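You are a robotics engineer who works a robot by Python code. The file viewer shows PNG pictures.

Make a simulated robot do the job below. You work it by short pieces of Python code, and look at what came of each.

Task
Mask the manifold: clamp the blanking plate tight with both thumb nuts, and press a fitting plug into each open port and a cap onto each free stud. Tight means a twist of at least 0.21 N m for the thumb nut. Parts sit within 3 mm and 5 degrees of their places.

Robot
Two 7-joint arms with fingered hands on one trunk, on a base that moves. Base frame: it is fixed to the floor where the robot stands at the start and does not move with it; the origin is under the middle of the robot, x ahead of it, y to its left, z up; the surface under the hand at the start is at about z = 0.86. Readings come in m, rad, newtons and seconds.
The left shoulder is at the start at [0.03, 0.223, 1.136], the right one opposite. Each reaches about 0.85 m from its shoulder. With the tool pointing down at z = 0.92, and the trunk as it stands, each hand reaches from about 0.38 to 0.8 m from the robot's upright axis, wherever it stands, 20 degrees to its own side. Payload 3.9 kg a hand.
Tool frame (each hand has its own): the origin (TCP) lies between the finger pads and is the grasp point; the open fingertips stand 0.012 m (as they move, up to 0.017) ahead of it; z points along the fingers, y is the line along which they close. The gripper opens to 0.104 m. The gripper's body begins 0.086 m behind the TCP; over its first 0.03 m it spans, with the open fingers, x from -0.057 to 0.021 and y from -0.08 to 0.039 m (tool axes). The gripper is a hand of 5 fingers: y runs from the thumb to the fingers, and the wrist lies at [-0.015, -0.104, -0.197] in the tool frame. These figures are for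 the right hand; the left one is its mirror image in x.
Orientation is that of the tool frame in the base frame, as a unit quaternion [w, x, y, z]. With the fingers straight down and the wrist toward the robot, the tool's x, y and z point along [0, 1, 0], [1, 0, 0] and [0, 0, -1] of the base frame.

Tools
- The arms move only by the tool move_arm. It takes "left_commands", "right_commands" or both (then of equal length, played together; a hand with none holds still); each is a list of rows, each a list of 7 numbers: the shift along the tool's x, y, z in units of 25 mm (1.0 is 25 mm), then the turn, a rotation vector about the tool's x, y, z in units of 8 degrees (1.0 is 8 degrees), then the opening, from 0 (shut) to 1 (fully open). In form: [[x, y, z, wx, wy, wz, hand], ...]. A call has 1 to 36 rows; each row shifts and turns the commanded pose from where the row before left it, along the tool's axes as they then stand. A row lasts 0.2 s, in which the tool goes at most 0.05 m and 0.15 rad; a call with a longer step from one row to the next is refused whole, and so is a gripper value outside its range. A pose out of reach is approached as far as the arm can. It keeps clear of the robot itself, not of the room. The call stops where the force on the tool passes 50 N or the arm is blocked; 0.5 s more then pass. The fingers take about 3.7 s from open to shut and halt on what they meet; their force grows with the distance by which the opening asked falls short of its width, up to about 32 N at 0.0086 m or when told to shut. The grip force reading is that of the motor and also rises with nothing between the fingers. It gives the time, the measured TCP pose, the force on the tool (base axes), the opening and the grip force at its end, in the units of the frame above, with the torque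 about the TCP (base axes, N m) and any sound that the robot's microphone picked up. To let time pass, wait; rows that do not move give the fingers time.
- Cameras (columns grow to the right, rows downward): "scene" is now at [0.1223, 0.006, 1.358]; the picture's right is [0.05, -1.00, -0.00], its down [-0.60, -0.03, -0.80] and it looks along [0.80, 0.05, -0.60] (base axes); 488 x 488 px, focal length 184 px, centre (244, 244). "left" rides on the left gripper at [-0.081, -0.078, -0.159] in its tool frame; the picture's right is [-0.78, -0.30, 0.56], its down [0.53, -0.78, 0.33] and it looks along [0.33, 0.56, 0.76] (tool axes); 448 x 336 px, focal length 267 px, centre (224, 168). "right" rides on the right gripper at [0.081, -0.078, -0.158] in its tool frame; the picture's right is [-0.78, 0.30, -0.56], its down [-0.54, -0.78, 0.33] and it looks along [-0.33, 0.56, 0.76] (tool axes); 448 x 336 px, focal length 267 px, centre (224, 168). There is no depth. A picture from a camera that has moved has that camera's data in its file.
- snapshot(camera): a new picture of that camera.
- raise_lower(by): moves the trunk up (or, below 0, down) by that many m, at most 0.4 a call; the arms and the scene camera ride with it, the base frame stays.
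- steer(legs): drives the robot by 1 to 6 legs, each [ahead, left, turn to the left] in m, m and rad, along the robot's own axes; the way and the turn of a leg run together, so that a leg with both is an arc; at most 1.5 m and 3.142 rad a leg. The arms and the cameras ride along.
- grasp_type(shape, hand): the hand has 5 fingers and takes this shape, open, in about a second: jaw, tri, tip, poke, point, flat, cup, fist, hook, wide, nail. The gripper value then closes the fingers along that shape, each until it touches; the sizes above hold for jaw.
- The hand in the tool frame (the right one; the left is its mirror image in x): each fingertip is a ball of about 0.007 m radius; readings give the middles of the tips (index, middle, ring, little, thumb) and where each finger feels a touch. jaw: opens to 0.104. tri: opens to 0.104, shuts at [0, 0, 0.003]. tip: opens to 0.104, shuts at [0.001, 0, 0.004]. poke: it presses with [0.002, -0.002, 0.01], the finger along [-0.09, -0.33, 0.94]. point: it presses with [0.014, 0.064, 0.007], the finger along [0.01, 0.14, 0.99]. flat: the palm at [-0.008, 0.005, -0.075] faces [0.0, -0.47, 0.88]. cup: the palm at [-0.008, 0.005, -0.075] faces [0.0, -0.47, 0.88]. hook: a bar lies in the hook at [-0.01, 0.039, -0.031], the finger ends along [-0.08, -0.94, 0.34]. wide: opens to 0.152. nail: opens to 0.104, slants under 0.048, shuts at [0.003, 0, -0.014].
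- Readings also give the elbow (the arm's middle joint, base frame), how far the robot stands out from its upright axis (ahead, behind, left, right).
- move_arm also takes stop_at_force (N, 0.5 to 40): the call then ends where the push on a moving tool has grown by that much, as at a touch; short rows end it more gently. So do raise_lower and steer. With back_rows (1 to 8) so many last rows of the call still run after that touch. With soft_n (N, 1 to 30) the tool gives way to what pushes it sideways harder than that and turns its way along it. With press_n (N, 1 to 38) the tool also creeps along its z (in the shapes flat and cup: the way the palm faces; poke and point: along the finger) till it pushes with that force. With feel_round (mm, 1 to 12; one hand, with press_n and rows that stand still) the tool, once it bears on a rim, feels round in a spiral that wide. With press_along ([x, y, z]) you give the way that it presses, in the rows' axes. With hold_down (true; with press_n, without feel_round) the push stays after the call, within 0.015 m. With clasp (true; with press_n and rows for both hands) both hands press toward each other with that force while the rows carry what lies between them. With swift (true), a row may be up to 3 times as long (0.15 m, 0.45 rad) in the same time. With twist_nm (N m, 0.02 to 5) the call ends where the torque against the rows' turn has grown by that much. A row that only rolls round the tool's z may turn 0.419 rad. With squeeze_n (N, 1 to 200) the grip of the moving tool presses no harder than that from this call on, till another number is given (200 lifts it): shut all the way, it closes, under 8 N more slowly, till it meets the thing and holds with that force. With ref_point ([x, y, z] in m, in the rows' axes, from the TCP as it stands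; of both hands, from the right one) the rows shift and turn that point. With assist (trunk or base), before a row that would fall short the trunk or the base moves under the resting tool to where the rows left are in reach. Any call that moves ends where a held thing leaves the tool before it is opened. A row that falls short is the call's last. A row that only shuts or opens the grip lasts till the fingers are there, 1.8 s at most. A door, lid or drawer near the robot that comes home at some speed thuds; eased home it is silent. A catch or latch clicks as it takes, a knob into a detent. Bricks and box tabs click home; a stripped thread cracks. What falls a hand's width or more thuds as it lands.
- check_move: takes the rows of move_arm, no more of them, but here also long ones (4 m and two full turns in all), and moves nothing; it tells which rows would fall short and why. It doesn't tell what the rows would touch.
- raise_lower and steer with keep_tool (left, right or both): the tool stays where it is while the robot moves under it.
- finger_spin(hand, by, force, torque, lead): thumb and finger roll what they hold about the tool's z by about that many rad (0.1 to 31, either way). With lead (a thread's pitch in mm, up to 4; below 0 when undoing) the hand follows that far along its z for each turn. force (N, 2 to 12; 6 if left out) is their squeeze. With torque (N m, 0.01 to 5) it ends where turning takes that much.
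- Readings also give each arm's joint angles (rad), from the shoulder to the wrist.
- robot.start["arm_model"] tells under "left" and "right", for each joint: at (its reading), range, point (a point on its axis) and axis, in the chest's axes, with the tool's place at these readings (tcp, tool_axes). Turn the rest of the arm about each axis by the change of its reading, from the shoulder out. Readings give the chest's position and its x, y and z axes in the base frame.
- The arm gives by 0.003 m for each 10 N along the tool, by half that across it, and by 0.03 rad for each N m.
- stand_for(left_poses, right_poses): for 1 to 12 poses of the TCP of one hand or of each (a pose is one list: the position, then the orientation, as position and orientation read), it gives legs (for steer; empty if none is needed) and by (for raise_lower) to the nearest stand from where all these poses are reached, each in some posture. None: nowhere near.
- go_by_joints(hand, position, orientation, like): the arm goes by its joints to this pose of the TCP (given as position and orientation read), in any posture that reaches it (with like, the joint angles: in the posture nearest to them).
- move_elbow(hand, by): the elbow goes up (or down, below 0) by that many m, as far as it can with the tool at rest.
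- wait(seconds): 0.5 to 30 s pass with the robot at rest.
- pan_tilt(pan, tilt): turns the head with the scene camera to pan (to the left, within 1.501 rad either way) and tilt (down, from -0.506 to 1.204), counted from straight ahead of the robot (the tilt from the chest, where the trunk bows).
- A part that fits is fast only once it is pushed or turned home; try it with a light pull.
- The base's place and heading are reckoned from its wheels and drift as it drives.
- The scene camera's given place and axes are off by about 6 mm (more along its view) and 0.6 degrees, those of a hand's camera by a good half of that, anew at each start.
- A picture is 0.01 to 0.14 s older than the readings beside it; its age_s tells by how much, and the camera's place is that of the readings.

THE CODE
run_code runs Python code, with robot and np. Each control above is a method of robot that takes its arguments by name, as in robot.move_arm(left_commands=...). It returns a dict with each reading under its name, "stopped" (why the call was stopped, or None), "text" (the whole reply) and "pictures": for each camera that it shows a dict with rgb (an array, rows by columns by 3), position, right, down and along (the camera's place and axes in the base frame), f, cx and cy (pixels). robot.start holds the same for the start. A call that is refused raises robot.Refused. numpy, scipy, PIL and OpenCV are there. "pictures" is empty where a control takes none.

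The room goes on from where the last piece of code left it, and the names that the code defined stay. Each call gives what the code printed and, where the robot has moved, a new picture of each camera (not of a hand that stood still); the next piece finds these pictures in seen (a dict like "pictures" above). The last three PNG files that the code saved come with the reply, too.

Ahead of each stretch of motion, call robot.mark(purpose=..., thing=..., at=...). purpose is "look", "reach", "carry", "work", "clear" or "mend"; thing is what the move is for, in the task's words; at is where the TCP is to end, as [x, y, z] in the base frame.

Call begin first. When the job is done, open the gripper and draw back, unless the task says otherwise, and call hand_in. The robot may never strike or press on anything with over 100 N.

Request:
begin()

```text
The code runs in /workdir/runs/start0.
time_s: 0.0
left_position: [0.4274, 0.2477, 1.1336]
left_orientation: [-0.001, 0.708, 0.707, -0.001]
left_force: [0.1, 0.0, 0.4]
left_ft_torque: [-0.02, 0.0, 0.03]
left_gripper_width: 0.1035
left_finger_force: 0.0
left_shape: jaw
left_fingertips: [[-0.0059, 0.0581, 0.0032], [0.0108, 0.0593, 0.0041], [0.0282, 0.0602, 0.0004], [0.0427, 0.0566, -0.0187], [0.0005, -0.0593, 0.002]]
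left_joint angles: [1.536, 0.906, -0.688, 2.084, 1.286, -1.983, 0.916]
left_elbow: [0.2419, 0.4779, 1.1284]
right_position: [0.5564, -0.1219, 1.143]
right_orientation: [-0.001, 0.707, 0.707, 0.0]
right_force: [0.7, 0.1, -0.9]
right_ft_torque: [-0.01, 0.02, -0.03]
right_gripper_width: 0.1037
right_finger_force: 0.0
right_shape: jaw
right_fingertips: [[0.0055, 0.0578, 0.003], [-0.0117, 0.0587, 0.0038], [-0.0275, 0.0586, 0.0004], [-0.0423, 0.0567, -0.0194], [-0.0003, -0.0593, 0.002]]
right_joint angles: [1.766, 0.492, -1.079, 1.567, -2.035, 1.772, -2.229]
right_elbow: [0.3257, -0.3621, 1.1833]
trunk travel left (down, up): [-0.253, 0.138]
robot x, y, heading: [-0.0009, -0.0004, 0.003]
stands out: [0.632, 0.392, 0.553, 0.44]
chest position: [-0.0081, 0.0009, 1.138]
chest axes: [[0.9974, 0.0, -0.0718], [0.0, 1.0, -0.0007], [0.0718, 0.0007, 0.9974]]
head pan, tilt: [0.054, 0.574]
at 0 s; pictures: scene, right, left
```

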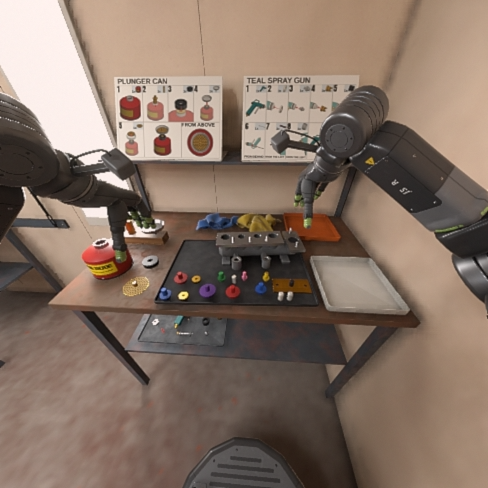

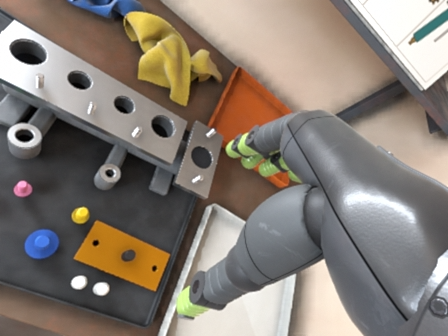

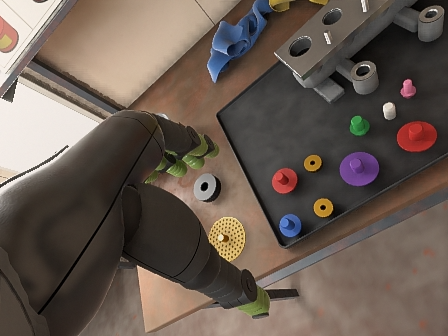

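```python
from PIL import Image
import os
print(robot.start.keys())
for k,p in robot.start['pictures'].items():
    print(k,{kk:(vv if kk!='rgb' else vv.shape) for kk,vv in p.items()})
def save(p,name,box=None,s=3):
    im=Image.fromarray(np.asarray(p['rgb']).astype(np.uint8))
    if box: im=im.crop(box)
    im=im.resize((int(im.width*s),int(im.height*s)),Image.BICUBIC); im.save(name)
P0=robot.start['pictures']
save(P0['scene'],'s.png',(140,200,340,320),6)
save(P0['right'],'r.png',(0,0,260,336),4)
save(P0['left'],'l.png',(188,0,448,300),4)
print(robot.start['arm_model'])
```

```text
dict_keys(['stopped', 'text', 'time_s', 'left_position', 'left_orientation', 'left_force', 'left_ft_torque', 'left_gripper_width', 'left_finger_force', 'left_shape', 'left_fingertips', 'left_joint angles', 'left_elbow', 'right_position', 'right_orientation', 'right_force', 'right_ft_torque', 'right_gripper_width', 'right_finger_force', 'right_shape', 'right_fingertips', 'right_joint angles', 'right_elbow', 'trunk travel left (down, up)', 'robot x, y, heading', 'stands out', 'chest position', 'chest axes', 'head pan, tilt', 'pictures', 'arm_model'])
scene {'position': array([0.1223, 0.006 , 1.358 ]), 'right': array([ 0.0541, -0.9985, -0.0032]), 'down': array([-0.6006, -0.03  , -0.799 ]), 'along': array([ 0.7977,  0.0451, -0.6014]), 'f': 183.6, 'cx': 244.0, 'cy': 244.0, 'age_s': 0.035, 'rgb': (488, 488, 3)}
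right {'position': array([ 0.4782, -0.0404,  1.3008]), 'right': array([ 0.2964, -0.7758,  0.557 ]), 'down': array([-0.777 , -0.535 , -0.3317]), 'along': array([ 0.5553, -0.3345, -0.7614]), 'f': 267.1, 'cx': 224.0, 'cy': 168.0, 'age_s': 0.047, 'rgb': (336, 448, 3)}
left {'position': array([0.3485, 0.1684, 1.2928]), 'right': array([-0.2968, -0.777 , -0.5552]), 'down': array([-0.7773,  0.5343, -0.3322]), 'along': array([ 0.5548,  0.333 , -0.7624]), 'f': 267.1, 'cx': 224.0, 'cy': 168.0, 'age_s': 0.049, 'rgb': (336, 448, 3)}
{'left': {'at': [1.53624, 0.9067, -0.68801, 2.0834, 1.28718, -1.98287, 0.91665], 'range': [[-1.15192, 2.96706], [-0.40143, 2.56563], [-2.56563, 2.56563], [0.03491, 2.51327], [-2.86234, 2.86234], [-2.00713, 2.00713], [-3.00197, 3.00197]], 'point': [[0.0381, 0.1528, 0.0006], [0.0381, 0.2223, 0.0007], [0.0986, 0.2997, -0.0013], [0.2504, 0.4724, 0.0093], [0.2813, 0.4119, 0.081], [0.3133, 0.2622, 0.2184], [0.3495, 0.2622, 0.177]], 'axis': [[0.0, -1.0, -0.0007], [0.0329, -0.0007, 0.9995], [-0.616, -0.7875, 0.0197], [0.5871, -0.4757, -0.655], [-0.1556, 0.7277, -0.668], [-0.5984, -0.6075, -0.5224], [-0.6579, 0.0003, 0.7531]], 'slides': [False, False, False, False, False, False, False], 'tcp': [0.4317, 0.2472, 0.0292], 'tool_axes': [[0.0011, 1.0, 0.0006], [0.9974, -0.0011, 0.0722], [0.0722, 0.0005, -0.9974]]}, 'right': {'at': [1.76558, 0.49288, -1.07931, 1.56678, -2.03575, 1.77168, -2.22966], 'range': [[-1.15192, 2.96706], [-0.40143, 2.56563], [-2.56563, 2.56563], [0.03491, 2.51327], [-2.86234, 2.86234], [-2.00713, 2.00713], [-3.00197, 3.00197]], 'point': [[0.0381, -0.1543, 0.0004], [0.0381, -0.2238, 0.0004], [0.123, -0.2703, 0.0172], [0.3275, -0.3633, 0.0675], [0.3758, -0.2979, 0.1236], [0.4417, -0.1387, 0.2358], [0.4779, -0.1386, 0.1944]], 'axis': [[0.0, -1.0, -0.0007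], [0.1951, 0.0007, -0.9808], [0.8641, -0.4732, 0.1716], [-0.391, -0.4163, 0.8209], [0.3205, 0.7744, 0.5454], [-0.5959, 0.6125, -0.5194], [0.6575, 0.0008, -0.7534]], 'slides': [False, False, False, False, False, False, False], 'tcp': [0.56, -0.1235, 0.0466], 'tool_axes': [[-0.0003, 1.0, 0.0008], [0.9974, 0.0002, 0.0717], [0.0717, 0.0008, -0.9974]]}}
at 0 s; pictures: s.png, r.png, l.png
```

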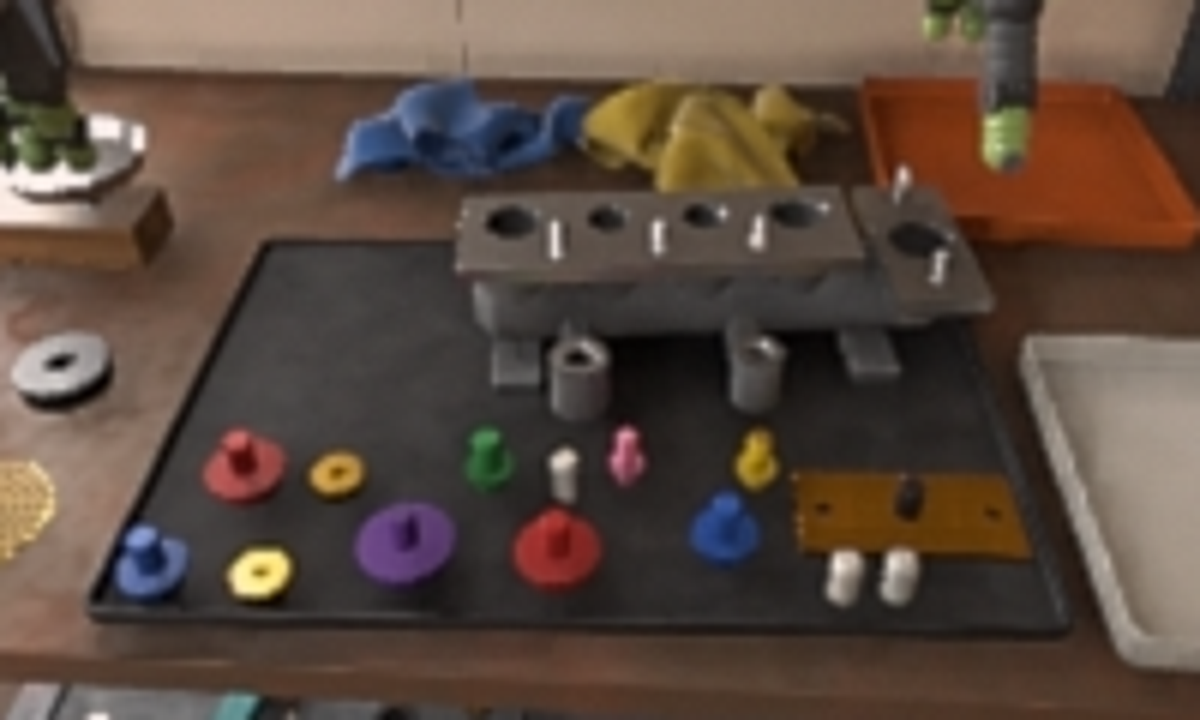

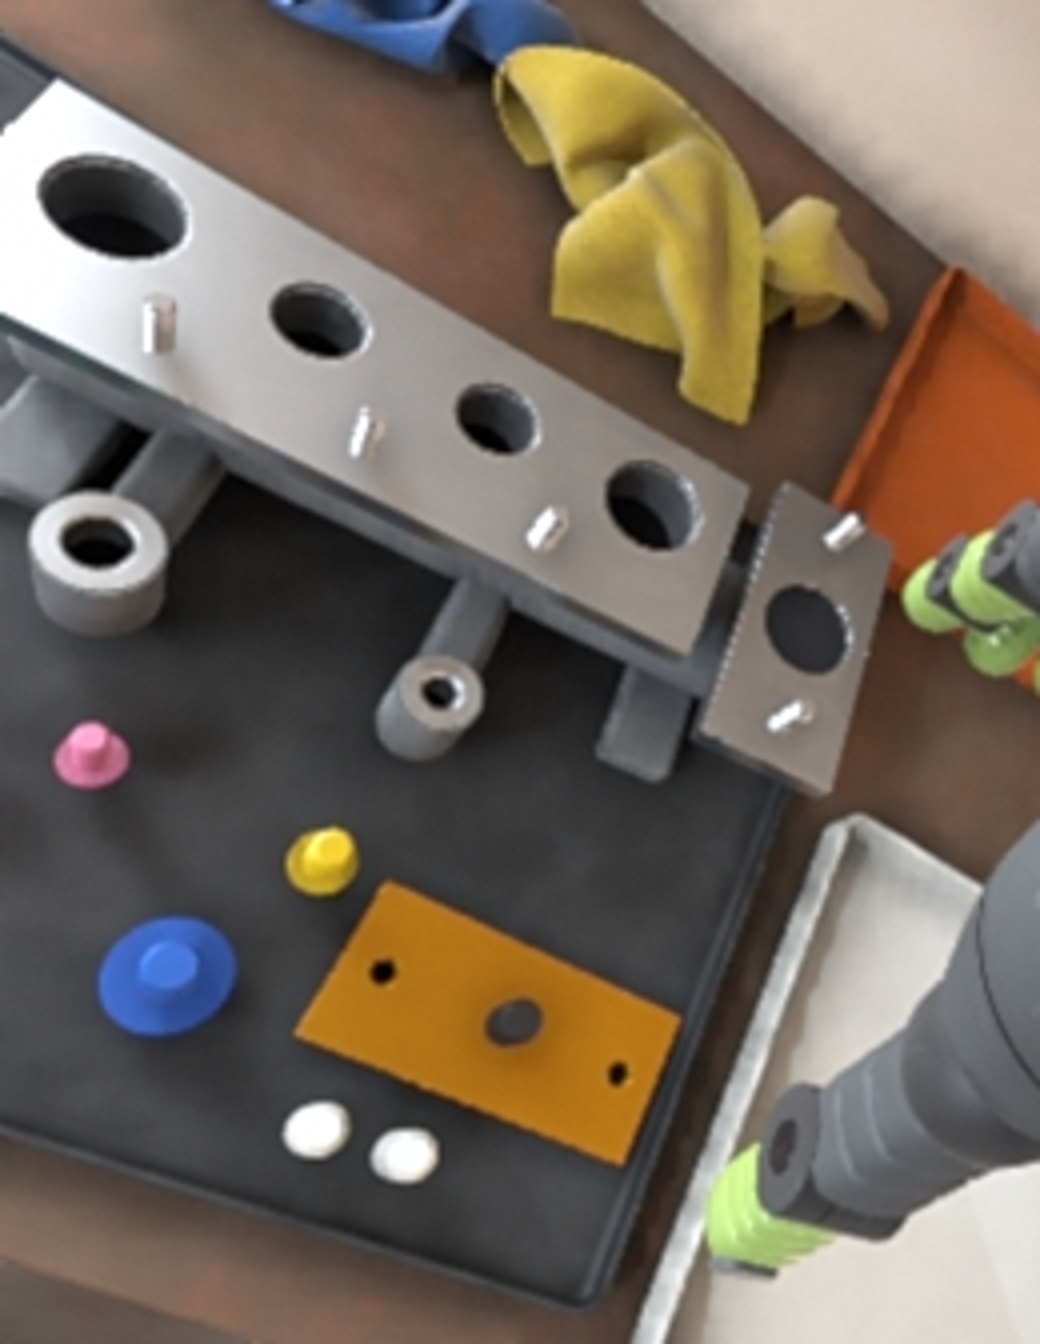

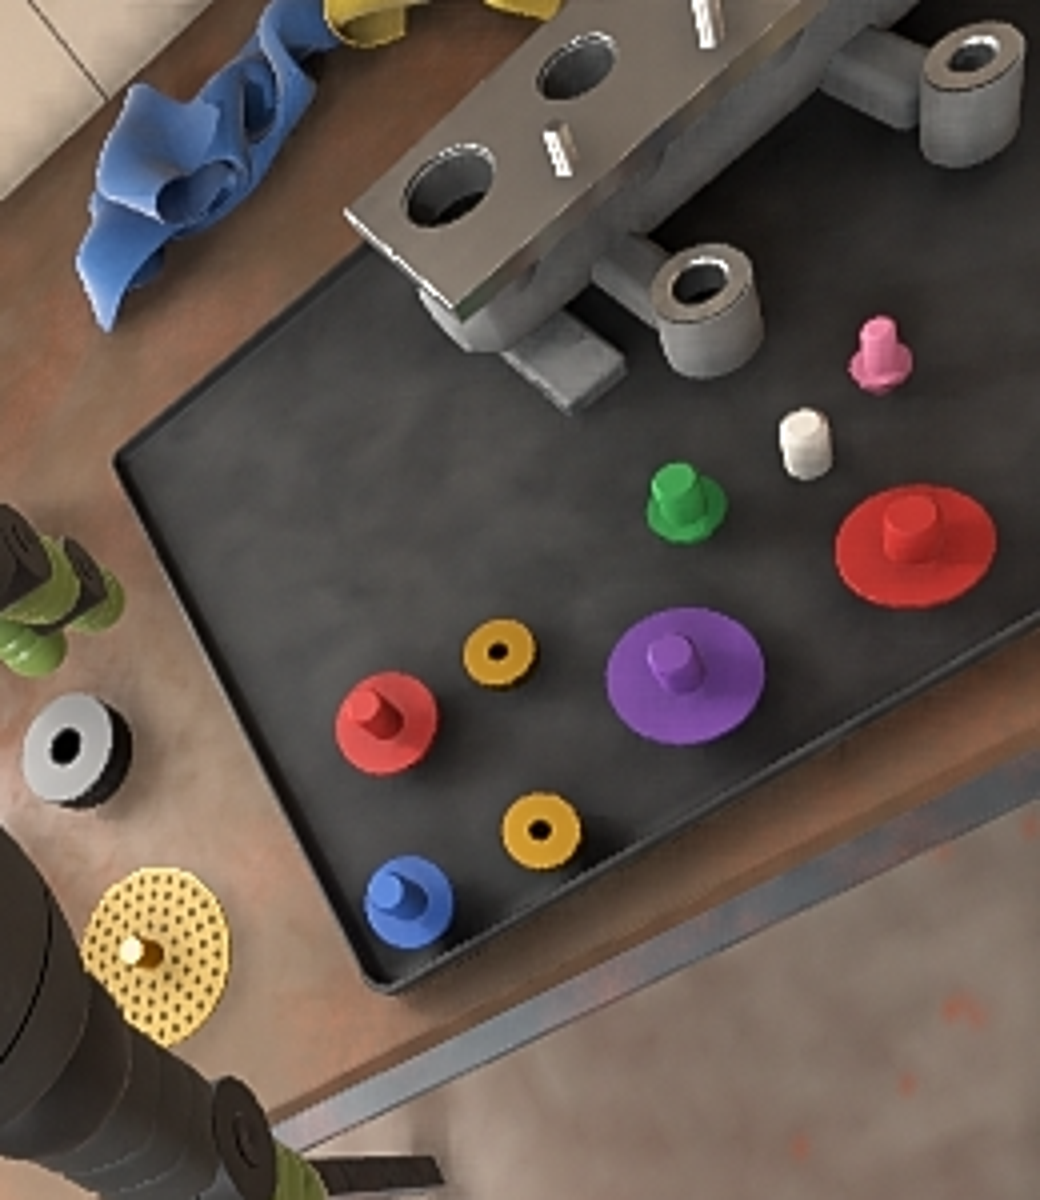

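```python
import cv2
from scipy.spatial.transform import Rotation as Rot
from scipy.optimize import least_squares
np.set_printoptions(precision=4,suppress=True,linewidth=160)
def ray(p,u,v):
    d=p['along']+p['right']*(u-p['cx'])/p['f']+p['down']*(v-p['cy'])/p['f']
    return np.array(p['position']),d/np.linalg.norm(d)
def proj(p,X):
    d=np.asarray(X)-p['position']; z=d@p['along']
    return np.stack([p['cx']+p['f']*(d@p['right'])/z,p['cy']+p['f']*(d@p['down'])/z],-1)
def onz(p,u,v,z):
    o,d=ray(p,u,v); return o+d*(z-o[2])/d[2]
def tri(obs):
    A=np.zeros((3,3));b=np.zeros(3)
    for p,u,v in obs:
        o,d=ray(p,u,v);M=np.eye(3)-np.outer(d,d);A+=M;b+=M@o
    X=np.linalg.solve(A,b)
    return X,[np.round(proj(p,X)-[u,v],1) for p,u,v in obs]
S,R_,L_=P0['scene'],P0['right'],P0['left']
s=lambda x,y:(S,140+x/6,200+y/6)
r=lambda x,y:(R_,x/4,y/4)
l=lambda x,y:(L_,188+x/4,y/4)
F={'p1':[s(513,222),r(113,206),l(450,185)],
'p2':[s(609,218),r(321,319),l(577,66)],
'p3':[s(705,215),r(498,418)],
'p4':[s(799,213),r(654,504)],
'b1':[s(580,355),r(99,540),l(702,281)],
'b2':[s(760,350),r(441,691),l(973,55)],
'pink':[s(627,432),r(93,738),l(879,330)],
'yellow':[s(758,436),r(335,845)],
'blueR':[s(727,503),r(166,967)],
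'knob':[s(911,484),r(519,1020)],
'capA':[s(848,560),r(317,1131)],
'capB':[s(902,558),r(408,1156)],
'capC':[s(565,457),l(805,425)],
'green':[s(486,437),l(673,480)],
'redM':[s(557,520),l(912,514)],
'purple':[s(403,515),l(671,651)],
'redL':[s(237,438),l(370,704)],
'blueL':[s(142,537),l(388,888)],
'nut1':[s(337,471),l(498,652)],
'nut2':[s(260,571),l(540,829)],
'hole1':[s(823,510),r(382,971)],
'hole2':[s(993,512),r(617,1073)],
'fl':[s(919,239),r(809,629)],
'cFL':[s(462,197),r(58,80),l(346,209)],
'cNL':[s(457,270),l(456,306)],
'cFR':[s(840,186),r(748,486)],
'cNR':[s(866,260),r(690,655)],
'matNL':[s(90,610),l(385,990)],
'matFL':[s(265,241),l(113,459)],
'matNR':[s(1068,627),r(594,1305)],
}
for k,o in F.items():
    X,e=tri(o);print(k,X,e)
a=robot.snapshot(camera='right');b=robot.snapshot(camera='right')
print(a.keys(),a['text'])
print(np.abs(a['pictures']['right']['rgb'].astype(float)-b['pictures']['right']['rgb']).mean())
```

```text
p1 [0.7031 0.1121 0.9574] [array([-0.5, -1.3]), array([2.3, 3. ]), array([0.3, 2.1])]
p2 [0.7135 0.0505 0.9553] [array([-0.4, -1.2]), array([1.7, 2.4]), array([0.2, 2.5])]
p3 [ 0.7295 -0.0107  0.9441] [array([-0.7, -0.2]), array([1.5, 1.7])]
p4 [ 0.743  -0.0751  0.9379] [array([-0.6, -0.1]), array([1.1, 1. ])]
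b1 [0.6232 0.0619 0.915 ] [array([-0.2, -1. ]), array([1.8, 2. ]), array([-0.4,  2.2])]
b2 [ 0.6387 -0.0482  0.911 ] [array([-0.1, -1.2]), array([1.4, 1.3]), array([-0.5,  3.5])]
pink [0.5726 0.0299 0.9007] [array([ 0.1, -0.8]), array([1., 1.]), array([-0.4,  2. ])]
yellow [ 0.5796 -0.0458  0.8904] [array([-0.1, -0. ]), array([0.2, 0.2])]
blueR [ 0.5234 -0.0257  0.8959] [array([-0.3, -0. ]), array([0.7, 0.5])]
knob [ 0.5562 -0.1329  0.8803] [array([0.1, 0. ]), array([-0.1, -0.1])]
capA [ 0.4993 -0.0905  0.8823] [array([-0.,  0.]), array([0.1, 0.1])]
capB [ 0.5027 -0.12    0.8816] [array([0.1, 0. ]), array([-0.3, -0.1])]
capC [0.563  0.0637 0.8875] [array([ 0.5, -0.6]), array([-0.3,  1.9])]
green [0.5692 0.1101 0.8947] [array([ 0.5, -0.5]), array([-0.3,  1.7])]
redM [0.5086 0.0622 0.8971] [array([ 0.6, -0.6]), array([-0.5,  2.1])]
purple [0.5117 0.1466 0.8917] [array([ 0.6, -0.5]), array([-0.5,  1.6])]
redL [0.5537 0.2509 0.901 ] [array([ 0.5, -0.2]), array([-0.4,  0.9])]
blueL [0.484  0.2786 0.8975] [array([ 0.5, -0.2]), array([-0.5,  0.9])]
nut1 [0.5582 0.199  0.8718] [array([ 0.4, -0.3]), array([-0.3,  1. ])]
nut2 [0.4836 0.2205 0.8739] [array([ 0.5, -0.3]), array([-0.4,  0.9])]
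hole1 [ 0.5556 -0.0849  0.8559] [array([-0.1,  0. ]), array([0.3, 0.2])]
hole2 [ 0.5584 -0.1837  0.8567] [array([-0.,  0.]), array([0., 0.])]
fl [ 0.7549 -0.1635  0.9105] [array([-0.1,  0. ]), array([0.1, 0.1])]
cFL [0.7312 0.1491 0.9572] [array([-0.2, -1.3]), array([1.8, 2.9]), array([0.2, 2.2])]
cNL [0.6563 0.1375 0.9497] [array([ 0.4, -0.6]), array([-0.1,  1.8])]
cFR [ 0.7821 -0.1061  0.9351] [array([-0.7, -0. ]), array([1.4, 1.1])]
cNR [ 0.6938 -0.1157  0.9361] [array([-0.2,  0. ]), array([0.4, 0.3])]
matNL [0.459  0.3056 0.8668] [array([ 0.2, -0. ]), array([-0.2,  0.3])]
matFL [0.8243 0.334  0.8417] [array([ 0.1, -0.1]), array([-0.1,  0.3])]
matNR [ 0.4828 -0.2096  0.8566] [array([ 0.9, -0.1]), array([-1.7, -0.7])]
dict_keys(['stopped', 'text', 'taken', 'pictures']) taken
2.3854166666666665
at 0 s; pictures: none, as the robot has not moved
```

```python
import time
def avg(cam,n=8):
    ps=[robot.snapshot(camera=cam)['pictures'][cam] for _ in range(n)]
    p=dict(ps[-1]);p['rgb']=np.mean([q['rgb'].astype(float) for q in ps],0)
    for k in ('position','right','down','along'): p[k]=np.mean([np.array(q[k]) for q in ps],0)
    p['cam']=cam
    return p
t=time.time()
A0={c:avg(c,12) for c in ('scene','right','left')}
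print(time.time()-t)
from PIL import ImageDraw
def zoom(p,name,box,s=8,gamma=1.0,pts=None,lines=None,grid=True):
    a=(np.clip(np.asarray(p['rgb'],float)/255,0,1)**gamma*255).astype(np.uint8)
    im=Image.fromarray(a).crop(box);im=im.resize((int(im.width*s),int(im.height*s)),Image.LANCZOS)
    d=ImageDraw.Draw(im)
    if grid:
        st=10 if s>=5 else 20
        for u in range((box[0]//st+1)*st,box[2],st):
            d.line([((u-box[0])*s,0),((u-box[0])*s,6)],fill=(0,255,255));d.text(((u-box[0])*s+2,6),str(u),fill=(0,255,255))
        for v in range((box[1]//st+1)*st,box[3],st):
            d.line([(0,(v-box[1])*s),(6,(v-box[1])*s)],fill=(0,255,255));d.text((8,(v-box[1])*s-4),str(v),fill=(0,255,255))
    if pts is not None:
        for u,v in pts:
            x,y=(u-box[0])*s,(v-box[1])*s;d.ellipse([x-1.2,y-1.2,x+1.2,y+1.2],fill=(0,255,0))
    if lines is not None:
        for ln in lines: d.line([((u-box[0])*s,(v-box[1])*s) for u,v in ln],fill=(0,255,255))
    im.save(name);return im
zoom(A0['right'],'a.png',(100,90,240,210),9,0.8)
zoom(A0['right'],'b.png',(0,170,180,310),7,0.7)
zoom(A0['left'],'c.png',(260,50,448,250),6,0.7)
for c in A0: print(c,A0[c]['position'],P0[c]['position'],A0[c]['along'])
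```

```text
11.46445107460022
scene [0.1223 0.006  1.358 ] [0.1223 0.006  1.358 ] [ 0.7977  0.0451 -0.6014]
right [ 0.4782 -0.0404  1.3008] [ 0.4782 -0.0404  1.3008] [ 0.5553 -0.3345 -0.7614]
left [0.3485 0.1684 1.2928] [0.3485 0.1684 1.2928] [ 0.5548  0.333  -0.7624]
at 0 s; pictures: a.png, b.png, c.png
```

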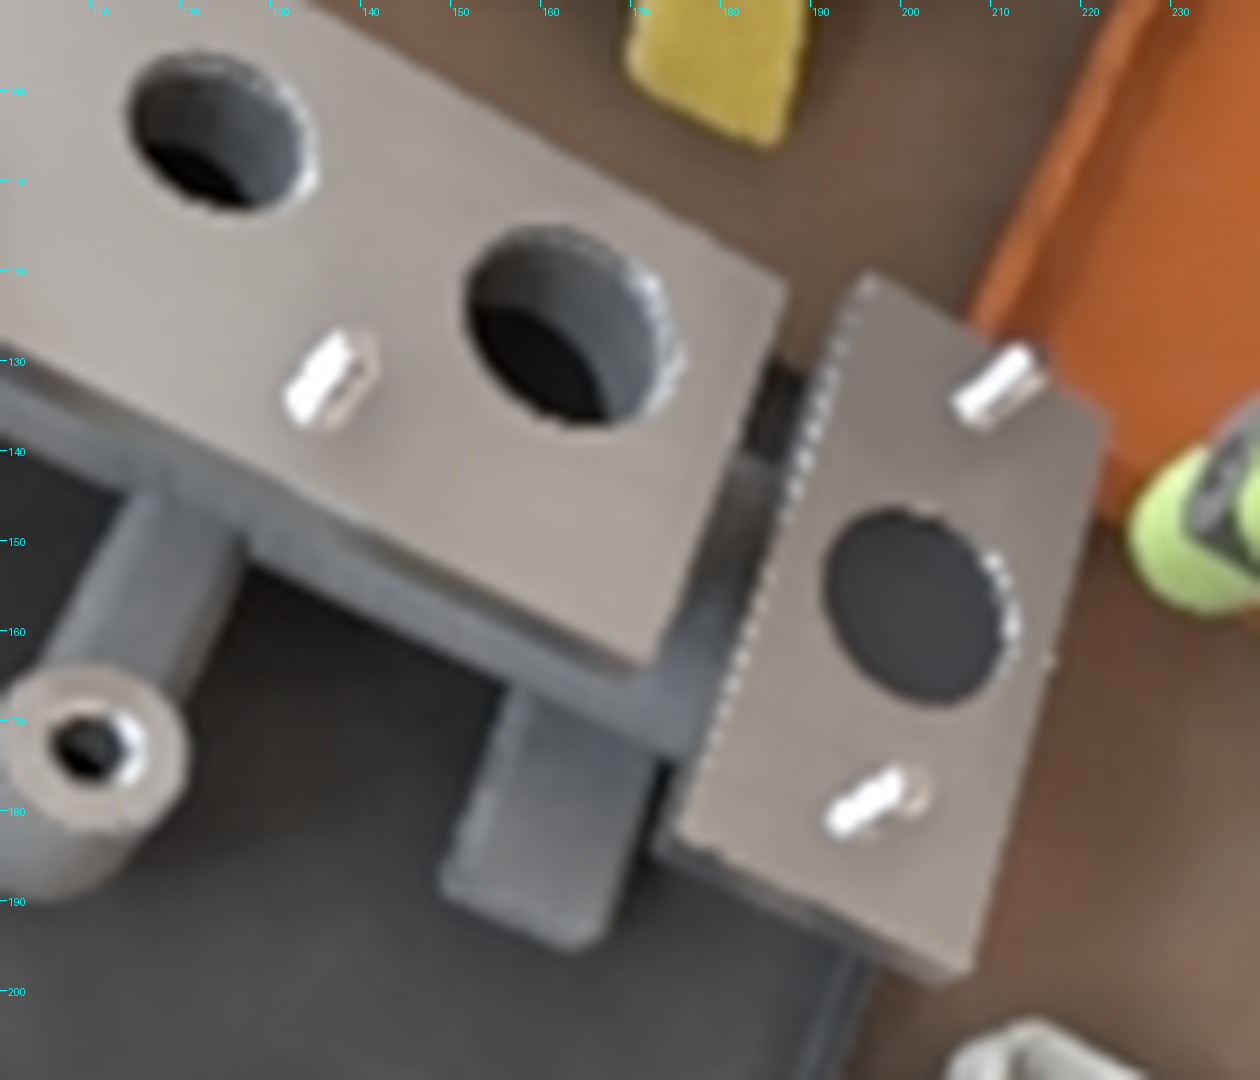

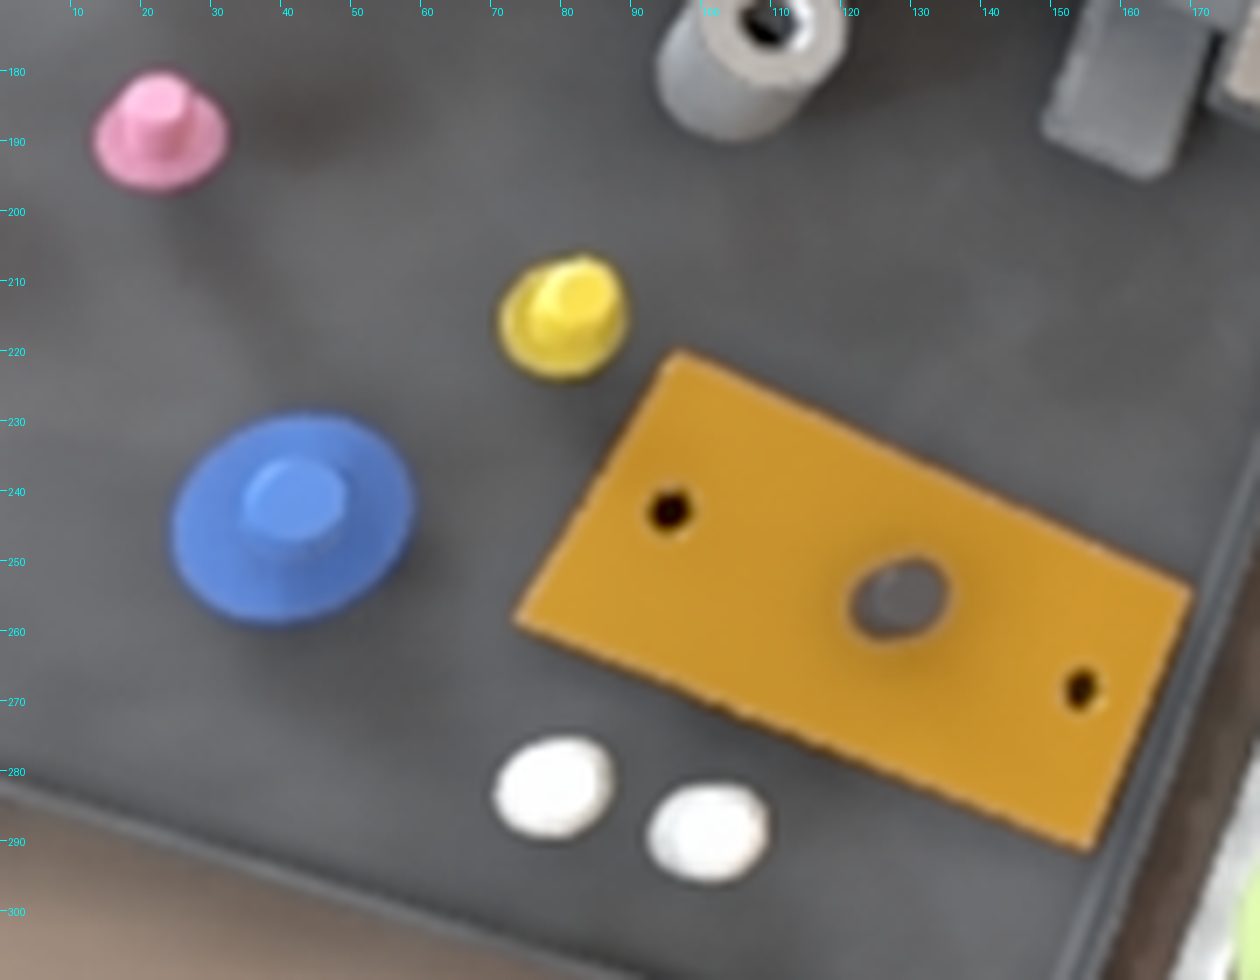

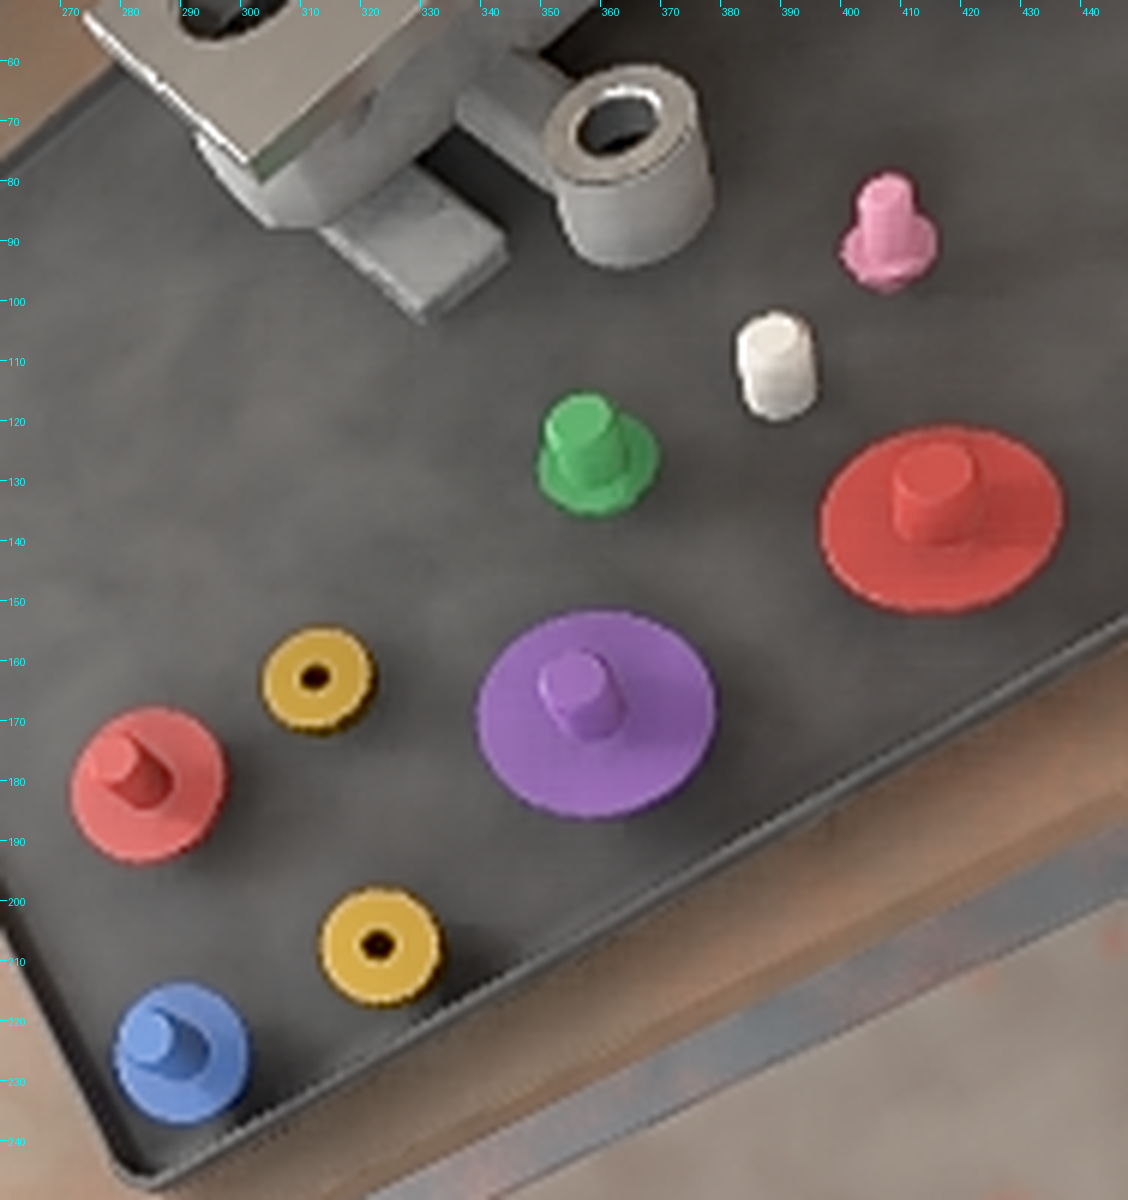

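```python
def corr(p,c,bo=None):
    q=dict(p);M=np.stack([p['right'],p['down'],p['along']],1)
    U,_,Vt=np.linalg.svd(M);M=U@Vt
    pos=np.array(p['position'])+M@c[:3];M2=M@Rot.from_rotvec(c[3:6]).as_matrix()
    if bo is not None:
        Rb=Rot.from_rotvec([0,0,bo[2]]).as_matrix();pos=Rb@pos+[bo[0],bo[1],0];M2=Rb@M2
    q['position']=pos;q['right'],q['down'],q['along']=M2.T
    return q
cams=['scene','right','left']
nm={id(S):0,id(R_):1,id(L_):2}
keys=list(F)
X0=np.array([tri(F[k])[0] for k in keys])
groups=[['p1','p2','p3','p4','cFL','cNL','cFR','cNR'],['b1','b2'],['capA','capB','capC'],['nut1','nut2'],['hole1','hole2'],['matNL','matFL','matNR']]
sig=np.array([[.004,.004,.007,.007,.007,.007],[.0025,.0025,.004,.004,.004,.004],[.0025,.0025,.004,.004,.004,.004]])
def res(x):
    C=x[:18].reshape(3,6);X=x[18:].reshape(-1,3);Pc=[corr(P0[c],C[i]) for i,c in enumerate(cams)]
    out=[(C/sig).ravel()]
    for k,Xk in zip(keys,X):
        for p,u,v in F[k]:
            out.append((proj(Pc[nm[id(p)]],Xk)-[u,v])/(0.35 if not k.startswith('mat') else 1.0))
    for g in groups:
        z=np.array([X[keys.index(k),2] for k in g]);out.append((z-z.mean())/0.0003)
    return np.concatenate(out)
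so=least_squares(res,np.r_[np.zeros(18),X0.ravel()],loss='soft_l1',x_scale=0.003)
C=so.x[:18].reshape(3,6);X=so.x[18:].reshape(-1,3);print(C,so.cost)
cov=np.linalg.inv(so.jac.T@so.jac);sd=np.sqrt(np.diag(cov))
for i,k in enumerate(keys):
    print(k,X[i],sd[18+3*i:21+3*i],[np.round(proj(corr(p,C[nm[id(p)]]),X[i])-[u,v],1) for p,u,v in F[k]])
XB=dict(zip(keys,X))
```

```text
[[ 0.0006 -0.002  -0.      0.0094 -0.0028 -0.0123]
 [-0.0002  0.0007  0.0013 -0.0013  0.0004  0.0012]
 [-0.0005  0.0003  0.     -0.0002  0.0017 -0.0003]] 10.58034650205553
p1 [0.7005 0.1118 0.9631] [0.0058 0.0023 0.0065] [array([-0.1, -0.1]), array([0.1, 0.1]), array([-0.1,  0.2])]
p2 [0.7092 0.0506 0.963 ] [0.0059 0.0022 0.0065] [array([-0., -0.]), array([-0.1, -0.2]), array([ 0.2, -0. ])]
p3 [ 0.7162 -0.0106  0.9631] [0.006  0.0024 0.0065] [array([-0.1,  0.1]), array([0., 0.])]
p4 [ 0.7238 -0.0716  0.963 ] [0.0062 0.003  0.0065] [array([-0.1, -0.1]), array([0., 0.])]
b1 [0.6211 0.0617 0.9218] [0.0047 0.0021 0.007 ] [array([-0. ,  0.1]), array([0.1, 0.2]), array([-0.3, -0. ])]
b2 [ 0.6345 -0.0462  0.9217] [0.0049 0.0027 0.007 ] [array([-0.2, -0.1]), array([-0.1, -0.2]), array([ 0.2, -0. ])]
pink [0.5715 0.0295 0.9063] [0.004  0.0022 0.0072] [array([0.2, 0.7]), array([-0.1, -0. ]), array([-0. , -0.1])]
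yellow [ 0.575  -0.0459  0.9077] [0.0041 0.0027 0.0074] [array([0.4, 0. ]), array([-0.1, -0.1])]
blueR [ 0.5218 -0.026   0.9103] [0.0034 0.0025 0.0071] [array([-0.1, -0. ]), array([0., 0.])]
knob [ 0.5522 -0.1293  0.8993] [0.0038 0.0037 0.0074] [array([ 0.1, -0. ]), array([-0., -0.])]
capA [ 0.4983 -0.089   0.8984] [0.0032 0.0031 0.0071] [array([-0.1, -0.1]), array([0., 0.])]
capB [ 0.5014 -0.1175  0.8984] [0.0032 0.0035 0.0071] [array([ 0.1, -0. ]), array([-0., -0.])]
capC [0.5592 0.0644 0.8984] [0.0039 0.0021 0.0071] [array([0. , 0.2]), array([-0., -0.])]
green [0.5639 0.1101 0.9074] [0.0042 0.0023 0.0075] [array([-0.,  0.]), array([ 0., -0.])]
redM [0.506  0.0629 0.9079] [0.0034 0.0021 0.0072] [array([-0.,  0.]), array([ 0., -0.])]
purple [0.5083 0.1454 0.9031] [0.0035 0.0024 0.0074] [array([ 0.1, -0.1]), array([-0.,  0.])]
redL [0.5473 0.2469 0.9142] [0.0044 0.0037 0.0079] [array([ 0.1, -0.1]), array([-0. ,  0.1])]
blueL [0.4807 0.2745 0.9079] [0.0034 0.004  0.0078] [array([ 0.2, -0.1]), array([-0. ,  0.1])]
nut1 [0.5523 0.1967 0.8852] [0.0041 0.003  0.0077] [array([-0.1,  0.1]), array([ 0. , -0.1])]
nut2 [0.4805 0.2178 0.8852] [0.0032 0.0032 0.0077] [array([-0.1,  0. ]), array([ 0., -0.])]
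hole1 [ 0.5517 -0.0831  0.8759] [0.0038 0.0031 0.0078] [array([-0. , -0.2]), array([-0. ,  0.1])]
hole2 [ 0.5545 -0.178   0.8759] [0.0039 0.0044 0.0078] [array([-0.3,  0.3]), array([ 0.1, -0. ])]
fl [ 0.7326 -0.1545  0.9402] [0.0071 0.0044 0.008 ] [array([ 0.2, -0. ]), array([-0.1, -0. ])]
cFL [0.7283 0.1477 0.963 ] [0.0062 0.0026 0.0065] [array([ 0.4, -0.2]), array([-0. , -0.1]), array([0.1, 0.1])]
cNL [0.6467 0.1372 0.9631] [0.0051 0.0024 0.0065] [array([0.1, 0. ]), array([-0.,  0.])]
cFR [ 0.7578 -0.0994  0.9631] [0.0067 0.0034 0.0065] [array([-0.5,  0. ]), array([0.1, 0.1])]
cNR [ 0.6768 -0.11    0.963 ] [0.0054 0.0035 0.0065] [array([ 0.1, -0.4]), array([-0.1,  0. ])]
matNL [0.4567 0.3019 0.8757] [0.0035 0.0048 0.0087] [array([-0.4,  0.3]), array([ 0.1, -0.2])]
matFL [0.7882 0.3204 0.8757] [0.0092 0.0056 0.0087] [array([-0.4, -0. ]), array([ 0.1, -0.1])]
matNR [ 0.4821 -0.2048  0.8757] [0.0033 0.0051 0.0086] [array([ 0.8, -0.2]), array([-0.3, -0.1])]
at 0 s; pictures: none, as the robot has not moved
```

```python
CAL={c:C[i].copy() for i,c in enumerate(cams)}
Sc=corr(S,CAL['scene']);Rc=corr(R_,CAL['right'])
print('table corners',onz(Sc,420,321,0.87),onz(Sc,49,303,0.87),onz(Sc,340,216,0.87))
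print('wall/floor',onz(Sc,355,487,0),onz(Sc,337,410,0),'legs',onz(Sc,330,396,0),onz(Sc,146,384,0),'base front',onz(Sc,243,437,0.25),onz(Sc,243,437,0.35))
print('shelf',onz(Sc,126,349,0.25),onz(Sc,345,363,0.25))
print('studs',onz(Rc,208,135.5,0.9402),onz(Rc,194,181,0.9402))
R0=np.array([[0,1,0],[1,0,0],[0,0,-1.]]).T
def Ryaw(deg): return Rot.from_euler('z',deg,degrees=True).as_matrix()@R0
def q_of(R): q=Rot.from_matrix(R).as_quat();return [q[3],q[0],q[1],q[2]]
def R_of(q): return Rot.from_quat([q[1],q[2],q[3],q[0]]).as_matrix()
AM=robot.start['arm_model']
def fk(h,q):
    m=AM[h];Rm=np.eye(3);t=np.zeros(3);pts=[]
    for i in range(7):
        a=np.array(m['axis'][i]);a/=np.linalg.norm(a);p=np.array(m['point'][i]);pts.append(Rm@p+t)
        Ri=Rot.from_rotvec(a*(q[i]-m['at'][i])).as_matrix()
        t=Rm@(p-Ri@p)+t;Rm=Rm@Ri
    return Rm@np.array(m['tcp'])+t,Rm@np.array(m['tool_axes']).T,pts
cp=np.array(robot.start['chest position']);cR=np.array(robot.start['chest axes']).T
p,Rm,pts=fk('right',robot.start['right_joint angles']);print(cp+cR@p,cR@Rm)
def ik(h,P,R,cp,cR,q0=None):
    m=AM[h];lo,hi=np.array(m['range']).T;q0=np.array(q0 if q0 is not None else m['at'])
    def f(q):
        p,Rm,_=fk(h,q)
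        return np.r_[(cp+cR@p-P)*100,Rot.from_matrix((cR@Rm).T@R).as_rotvec()*20,0.1*((q-(lo+hi)/2)/((hi-lo)/2))**3]
    s=least_squares(f,np.clip(q0,lo+1e-3,hi-1e-3),bounds=(lo,hi),max_nfev=60)
    return s.x,np.linalg.norm(s.fun[:6]),np.minimum(s.x-lo,hi-s.x).min()
T={'knob':[.552,-.129,.89],'fl':[.733,-.155,.96],'sF':[.78,-.149,.95],'sFhi':[.78,-.149,1.0],'sN':[.686,-.16,.95],'nut1':[.552,.197,.885],'nut2':[.48,.218,.885],'blueL':[.48,.275,.9],'p1':[.70,.112,.98],'p4':[.724,-.072,.98],'capA':[.498,-.089,.89],'redM':[.506,.063,.9]}
for dx in (0.08,):
  for h in ('right','left'):
    for k,P in T.items():
        out=[]
        for yaw in (-20,0,20,40,60,80,100):
            y=yaw if h=='right' else -yaw
            q,e,mg=ik(h,np.array(P),Ryaw(y),cp+[dx,0,0],cR)
            out.append(f'{y}:{mg:.2f}' if e<0.05 else f'{y}: -- ')
        print(dx,h,k,out)
print(robot.stand_for(right_poses=[T['sF']+q_of(Ryaw(20)),T['nut2']+q_of(Ryaw(50)),T['nut1']+q_of(Ryaw(50)),T['knob']+q_of(Ryaw(90)),T['capA']+q_of(Ryaw(20)),T['p1']+q_of(Ryaw(40))])['text'])
```

```text
table corners [ 0.4489 -0.4839  0.87  ] [0.4348 0.6304 0.87  ] [ 1.092  -0.4828  0.87  ]
wall/floor [ 0.1708 -0.4958  0.    ] [ 0.4326 -0.5049  0.    ] legs [ 0.4939 -0.4852  0.    ] [0.4803 0.6224 0.    ] base front [0.2623 0.013  0.25  ] [0.2498 0.0123 0.35  ]
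shelf [0.568  0.7042 0.25  ] [ 0.5765 -0.521   0.25  ]
studs [ 0.7789 -0.1477  0.9402] [ 0.685  -0.1583  0.9402]
[ 0.5535 -0.122   1.1446] [[-0.001   1.     -0.0002]
 [ 1.      0.0011  0.0007]
 [ 0.0007 -0.0002 -1.    ]]
0.08 right knob ['-20:0.46', '0:0.42', '20:0.44', '40:0.41', '60: -- ', '80: -- ', '100: -- ']
0.08 right fl ['-20:0.75', '0:0.76', '20:0.29', '40: -- ', '60: -- ', '80: -- ', '100: -- ']
0.08 right sF ['-20:0.69', '0:0.63', '20:0.10', '40: -- ', '60: -- ', '80: -- ', '100: -- ']
0.08 right sFhi ['-20:0.69', '0:0.58', '20:0.07', '40: -- ', '60: -- ', '80: -- ', '100: -- ']
0.08 right sN ['-20:0.65', '0:0.79', '20:0.45', '40: -- ', '60: -- ', '80: -- ', '100: -- ']
0.08 right nut1 ['-20:0.00', '0:0.12', '20:0.23', '40:0.32', '60:0.33', '80: -- ', '100: -- ']
0.08 right nut2 ['-20: -- ', '0:0.04', '20:0.16', '40:0.26', '60:0.32', '80:0.01', '100: -- ']
0.08 right blueL ['-20: -- ', '0: -- ', '20:0.00', '40:0.09', '60:0.15', '80: -- ', '100: -- ']
0.08 right p1 ['-20:0.10', '0:0.25', '20:0.35', '40:0.16', '60: -- ', '80: -- ', '100: -- ']
0.08 right p4 ['-20:0.64', '0:0.75', '20:0.46', '40: -- ', '60: -- ', '80: -- ', '100: -- ']
0.08 right capA ['-20:0.34', '0:0.27', '20:0.27', '40:0.33', '60:0.10', '80: -- ', '100: -- ']
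0.08 right redM ['-20:0.36', '0:0.49', '20:0.56', '40:0.57', '60:0.48', '80: -- ', '100:0.00']
0.08 left knob ['20:0.22', '0:0.35', '-20:0.46', '-40:0.54', '-60:0.57', '-80:0.55', '-100:0.48']
0.08 left fl ['20: -- ', '0: -- ', '-20:0.05', '-40:0.04', '-60: -- ', '-80: -- ', '-100: -- ']
0.08 left sF ['20: -- ', '0: -- ', '-20: -- ', '-40: -- ', '-60: -- ', '-80: -- ', '-100: -- ']
0.08 left sFhi ['20: -- ', '0: -- ', '-20: -- ', '-40: -- ', '-60: -- ', '-80: -- ', '-100: -- ']
0.08 left sN ['20: -- ', '0:0.11', '-20:0.22', '-40:0.26', '-60:0.23', '-80: -- ', '-100: -- ']
0.08 left nut1 ['20:0.40', '0:0.39', '-20:0.43', '-40:0.53', '-60:0.67', '-80:0.80', '-100:0.63']
0.08 left nut2 ['20:0.14', '0:0.13', '-20:0.18', '-40:0.28', '-60:0.41', '-80:0.55', '-100:0.69']
0.08 left blueL ['20:0.13', '0:0.15', '-20:0.22', '-40:0.34', '-60:0.48', '-80:0.62', '-100:0.61']
0.08 left p1 ['20:0.39', '0:0.55', '-20:0.74', '-40:0.79', '-60:0.77', '-80:0.60', '-100:0.34']
0.08 left p4 ['20:0.20', '0:0.34', '-20:0.41', '-40:0.43', '-60:0.37', '-80: -- ', '-100: -- ']
0.08 left capA ['20:0.31', '0:0.45', '-20:0.58', '-40:0.60', '-60:0.67', '-80:0.72', '-100:0.67']
0.08 left redM ['20:0.41', '0:0.33', '-20:0.32', '-40:0.37', '-60:0.47', '-80:0.61', '-100:0.76']
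legs: [[0.15, 0.0, 0.0]]
by: 0.0
at 0 s; pictures: scene
```

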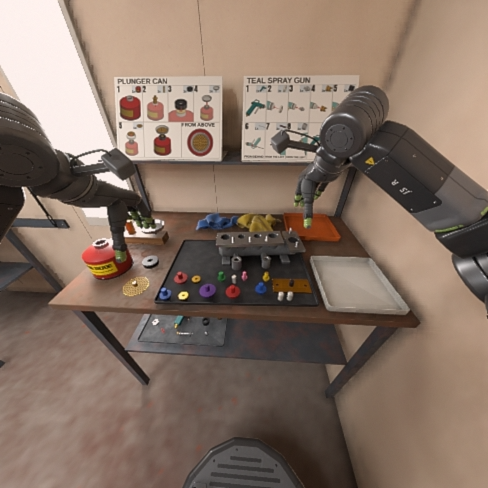

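```python
for dx,dy in ((0.12,0.15),(0.15,0.15)):
  for h in ('right',):
    for k,P in T.items():
        out=[]
        for y in (-80,-60,-40,-20,0,20,40,60,80):
            q,e,mg=ik(h,np.array(P),Ryaw(y),cp+[dx,dy,0],cR)
            el=cp+[dx,dy,0]+cR@fk(h,q)[2][3]
            lo,hi=np.array(AM[h]['range']).T
            j=np.argmin(np.minimum(q-lo,hi-q))+1
            out.append(f'{y}:{mg:.2f}j{j} e{el[1]:.2f}' if e<0.05 else f'{y}: -- ')
        print(dx,h,k,out)
```

```text
0.12 right knob ['-80:0.30j6 e-0.28', '-60:0.33j6 e-0.31', '-40:0.29j4 e-0.34', '-20:0.25j4 e-0.37', '0:0.27j4 e-0.38', '20:0.34j4 e-0.39', '40: -- ', '60: -- ', '80: -- ']
0.12 right fl ['-80:0.34j6 e-0.21', '-60:0.47j6 e-0.24', '-40:0.61j6 e-0.28', '-20:0.78j6 e-0.31', '0:0.52j7 e-0.32', '20:0.00j7 e-0.32', '40: -- ', '60: -- ', '80: -- ']
0.12 right sF ['-80:0.38j6 e-0.16', '-60:0.53j6 e-0.20', '-40:0.69j6 e-0.24', '-20:0.84j3 e-0.27', '0:0.43j7 e-0.29', '20: -- ', '40: -- ', '60: -- ', '80: -- ']
0.12 right sFhi ['-80:0.33j6 e-0.15', '-60:0.48j6 e-0.20', '-40:0.63j6 e-0.24', '-20:0.76j6 e-0.27', '0:0.38j7 e-0.28', '20: -- ', '40: -- ', '60: -- ', '80: -- ']
0.12 right sN ['-80:0.33j6 e-0.24', '-60:0.43j6 e-0.28', '-40:0.56j6 e-0.31', '-20:0.73j6 e-0.33', '0:0.62j7 e-0.35', '20:0.10j7 e-0.35', '40: -- ', '60: -- ', '80: -- ']
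0.12 right nut1 ['-80:0.16j2 e0.02', '-60:0.22j2 e0.00', '-40:0.30j2 e-0.02', '-20:0.41j2 e-0.06', '0:0.54j2 e-0.10', '20:0.55j4 e-0.15', '40:0.56j4 e-0.18', '60:0.44j7 e-0.19', '80: -- ']
0.12 right nut2 ['-80:0.10j2 e0.04', '-60:0.14j2 e0.03', '-40:0.19j2 e0.01', '-20:0.28j2 e-0.02', '0:0.40j2 e-0.06', '20:0.39j4 e-0.11', '40:0.38j4 e-0.15', '60:0.43j4 e-0.18', '80:0.15j7 e-0.18']
0.12 right blueL ['-80: -- ', '-60:0.00j2 e0.07', '-40:0.06j2 e0.06', '-20:0.15j2 e0.03', '0:0.26j2 e-0.01', '20:0.39j2 e-0.05', '40:0.52j2 e-0.09', '60:0.56j4 e-0.12', '80:0.20j7 e-0.13']
0.12 right p1 ['-80:0.17j6 e-0.01', '-60:0.33j6 e-0.05', '-40:0.47j6 e-0.09', '-20:0.60j6 e-0.13', '0:0.76j2 e-0.17', '20:0.74j7 e-0.20', '40:0.21j7 e-0.21', '60: -- ', '80: -- ']
0.12 right p4 ['-80:0.29j6 e-0.15', '-60:0.41j6 e-0.19', '-40:0.54j6 e-0.23', '-20:0.69j6 e-0.27', '0:0.72j7 e-0.29', '20:0.27j7 e-0.30', '40: -- ', '60: -- ', '80: -- ']
0.12 right capA ['-80:0.31j6 e-0.25', '-60:0.21j4 e-0.28', '-40:0.11j4 e-0.32', '-20:0.05j4 e-0.36', '0:0.06j4 e-0.38', '20:0.12j4 e-0.39', '40:0.13j7 e-0.39', '60: -- ', '80: -- ']
0.12 right redM ['-80:0.37j6 e-0.09', '-60:0.41j6 e-0.11', '-40:0.34j4 e-0.14', '-20:0.23j4 e-0.19', '0:0.17j4 e-0.24', '20:0.16j4 e-0.29', '40:0.21j4 e-0.31', '60:0.21j7 e-0.32', '80: -- ']
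0.15 right knob ['-80:0.28j6 e-0.29', '-60:0.28j4 e-0.32', '-40:0.18j4 e-0.35', '-20:0.14j4 e-0.37', '0:0.16j4 e-0.39', '20:0.24j4 e-0.39', '40: -- ', '60: -- ', '80: -- ']
0.15 right fl ['-80:0.33j6 e-0.23', '-60:0.43j6 e-0.26', '-40:0.57j6 e-0.30', '-20:0.73j6 e-0.32', '0:0.60j7 e-0.34', '20:0.08j7 e-0.34', '40: -- ', '60: -- ', '80: -- ']
0.15 right sF ['-80:0.36j6 e-0.19', '-60:0.49j6 e-0.23', '-40:0.64j6 e-0.27', '-20:0.81j5 e-0.29', '0:0.52j7 e-0.31', '20: -- ', '40: -- ', '60: -- ', '80: -- ']
0.15 right sFhi ['-80:0.31j6 e-0.18', '-60:0.45j6 e-0.23', '-40:0.57j6 e-0.26', '-20:0.71j6 e-0.29', '0:0.47j7 e-0.31', '20: -- ', '40: -- ', '60: -- ', '80: -- ']
0.15 right sN ['-80:0.31j6 e-0.26', '-60:0.39j6 e-0.29', '-40:0.52j6 e-0.32', '-20:0.65j4 e-0.35', '0:0.66j7 e-0.36', '20:0.16j7 e-0.36', '40: -- ', '60: -- ', '80: -- ']
0.15 right nut1 ['-80:0.17j2 e0.02', '-60:0.21j2 e0.01', '-40:0.28j2 e-0.02', '-20:0.39j2 e-0.05', '0:0.51j4 e-0.09', '20:0.45j4 e-0.14', '40:0.46j4 e-0.18', '60:0.53j4 e-0.19', '80: -- ']
0.15 right nut2 ['-80:0.09j2 e0.04', '-60:0.11j2 e0.04', '-40:0.16j2 e0.02', '-20:0.24j2 e-0.00', '0:0.36j2 e-0.04', '20:0.31j4 e-0.09', '40:0.30j4 e-0.14', '60:0.34j4 e-0.17', '80:0.31j7 e-0.18']
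0.15 right blueL ['-80: -- ', '-60:0.00j2 e0.07', '-40:0.03j2 e0.06', '-20:0.11j2 e0.04', '0:0.22j2 e0.01', '20:0.35j2 e-0.04', '40:0.44j4 e-0.08', '60:0.47j4 e-0.11', '80:0.36j7 e-0.12']
0.15 right p1 ['-80:0.20j6 e-0.03', '-60:0.33j6 e-0.06', '-40:0.46j6 e-0.10', '-20:0.59j6 e-0.14', '0:0.73j6 e-0.18', '20:0.83j4 e-0.21', '40:0.32j7 e-0.22', '60: -- ', '80: -- ']
0.15 right p4 ['-80:0.29j6 e-0.17', '-60:0.39j6 e-0.21', '-40:0.50j6 e-0.25', '-20:0.65j6 e-0.28', '0:0.78j6 e-0.31', '20:0.34j7 e-0.32', '40: -- ', '60: -- ', '80: -- ']
0.15 right capA ['-80:0.24j4 e-0.25', '-60:0.11j4 e-0.28', '-40:0.01j4 e-0.32', '-20: -- ', '0: -- ', '20:0.02j4 e-0.39', '40:0.12j4 e-0.40', '60: -- ', '80: -- ']
0.15 right redM ['-80:0.38j6 e-0.09', '-60:0.39j4 e-0.10', '-40:0.26j4 e-0.13', '-20:0.14j4 e-0.17', '0:0.07j4 e-0.23', '20:0.06j4 e-0.29', '40:0.11j4 e-0.32', '60:0.20j4 e-0.33', '80: -- ']
at 0 s; pictures: none, as the robot has not moved
```

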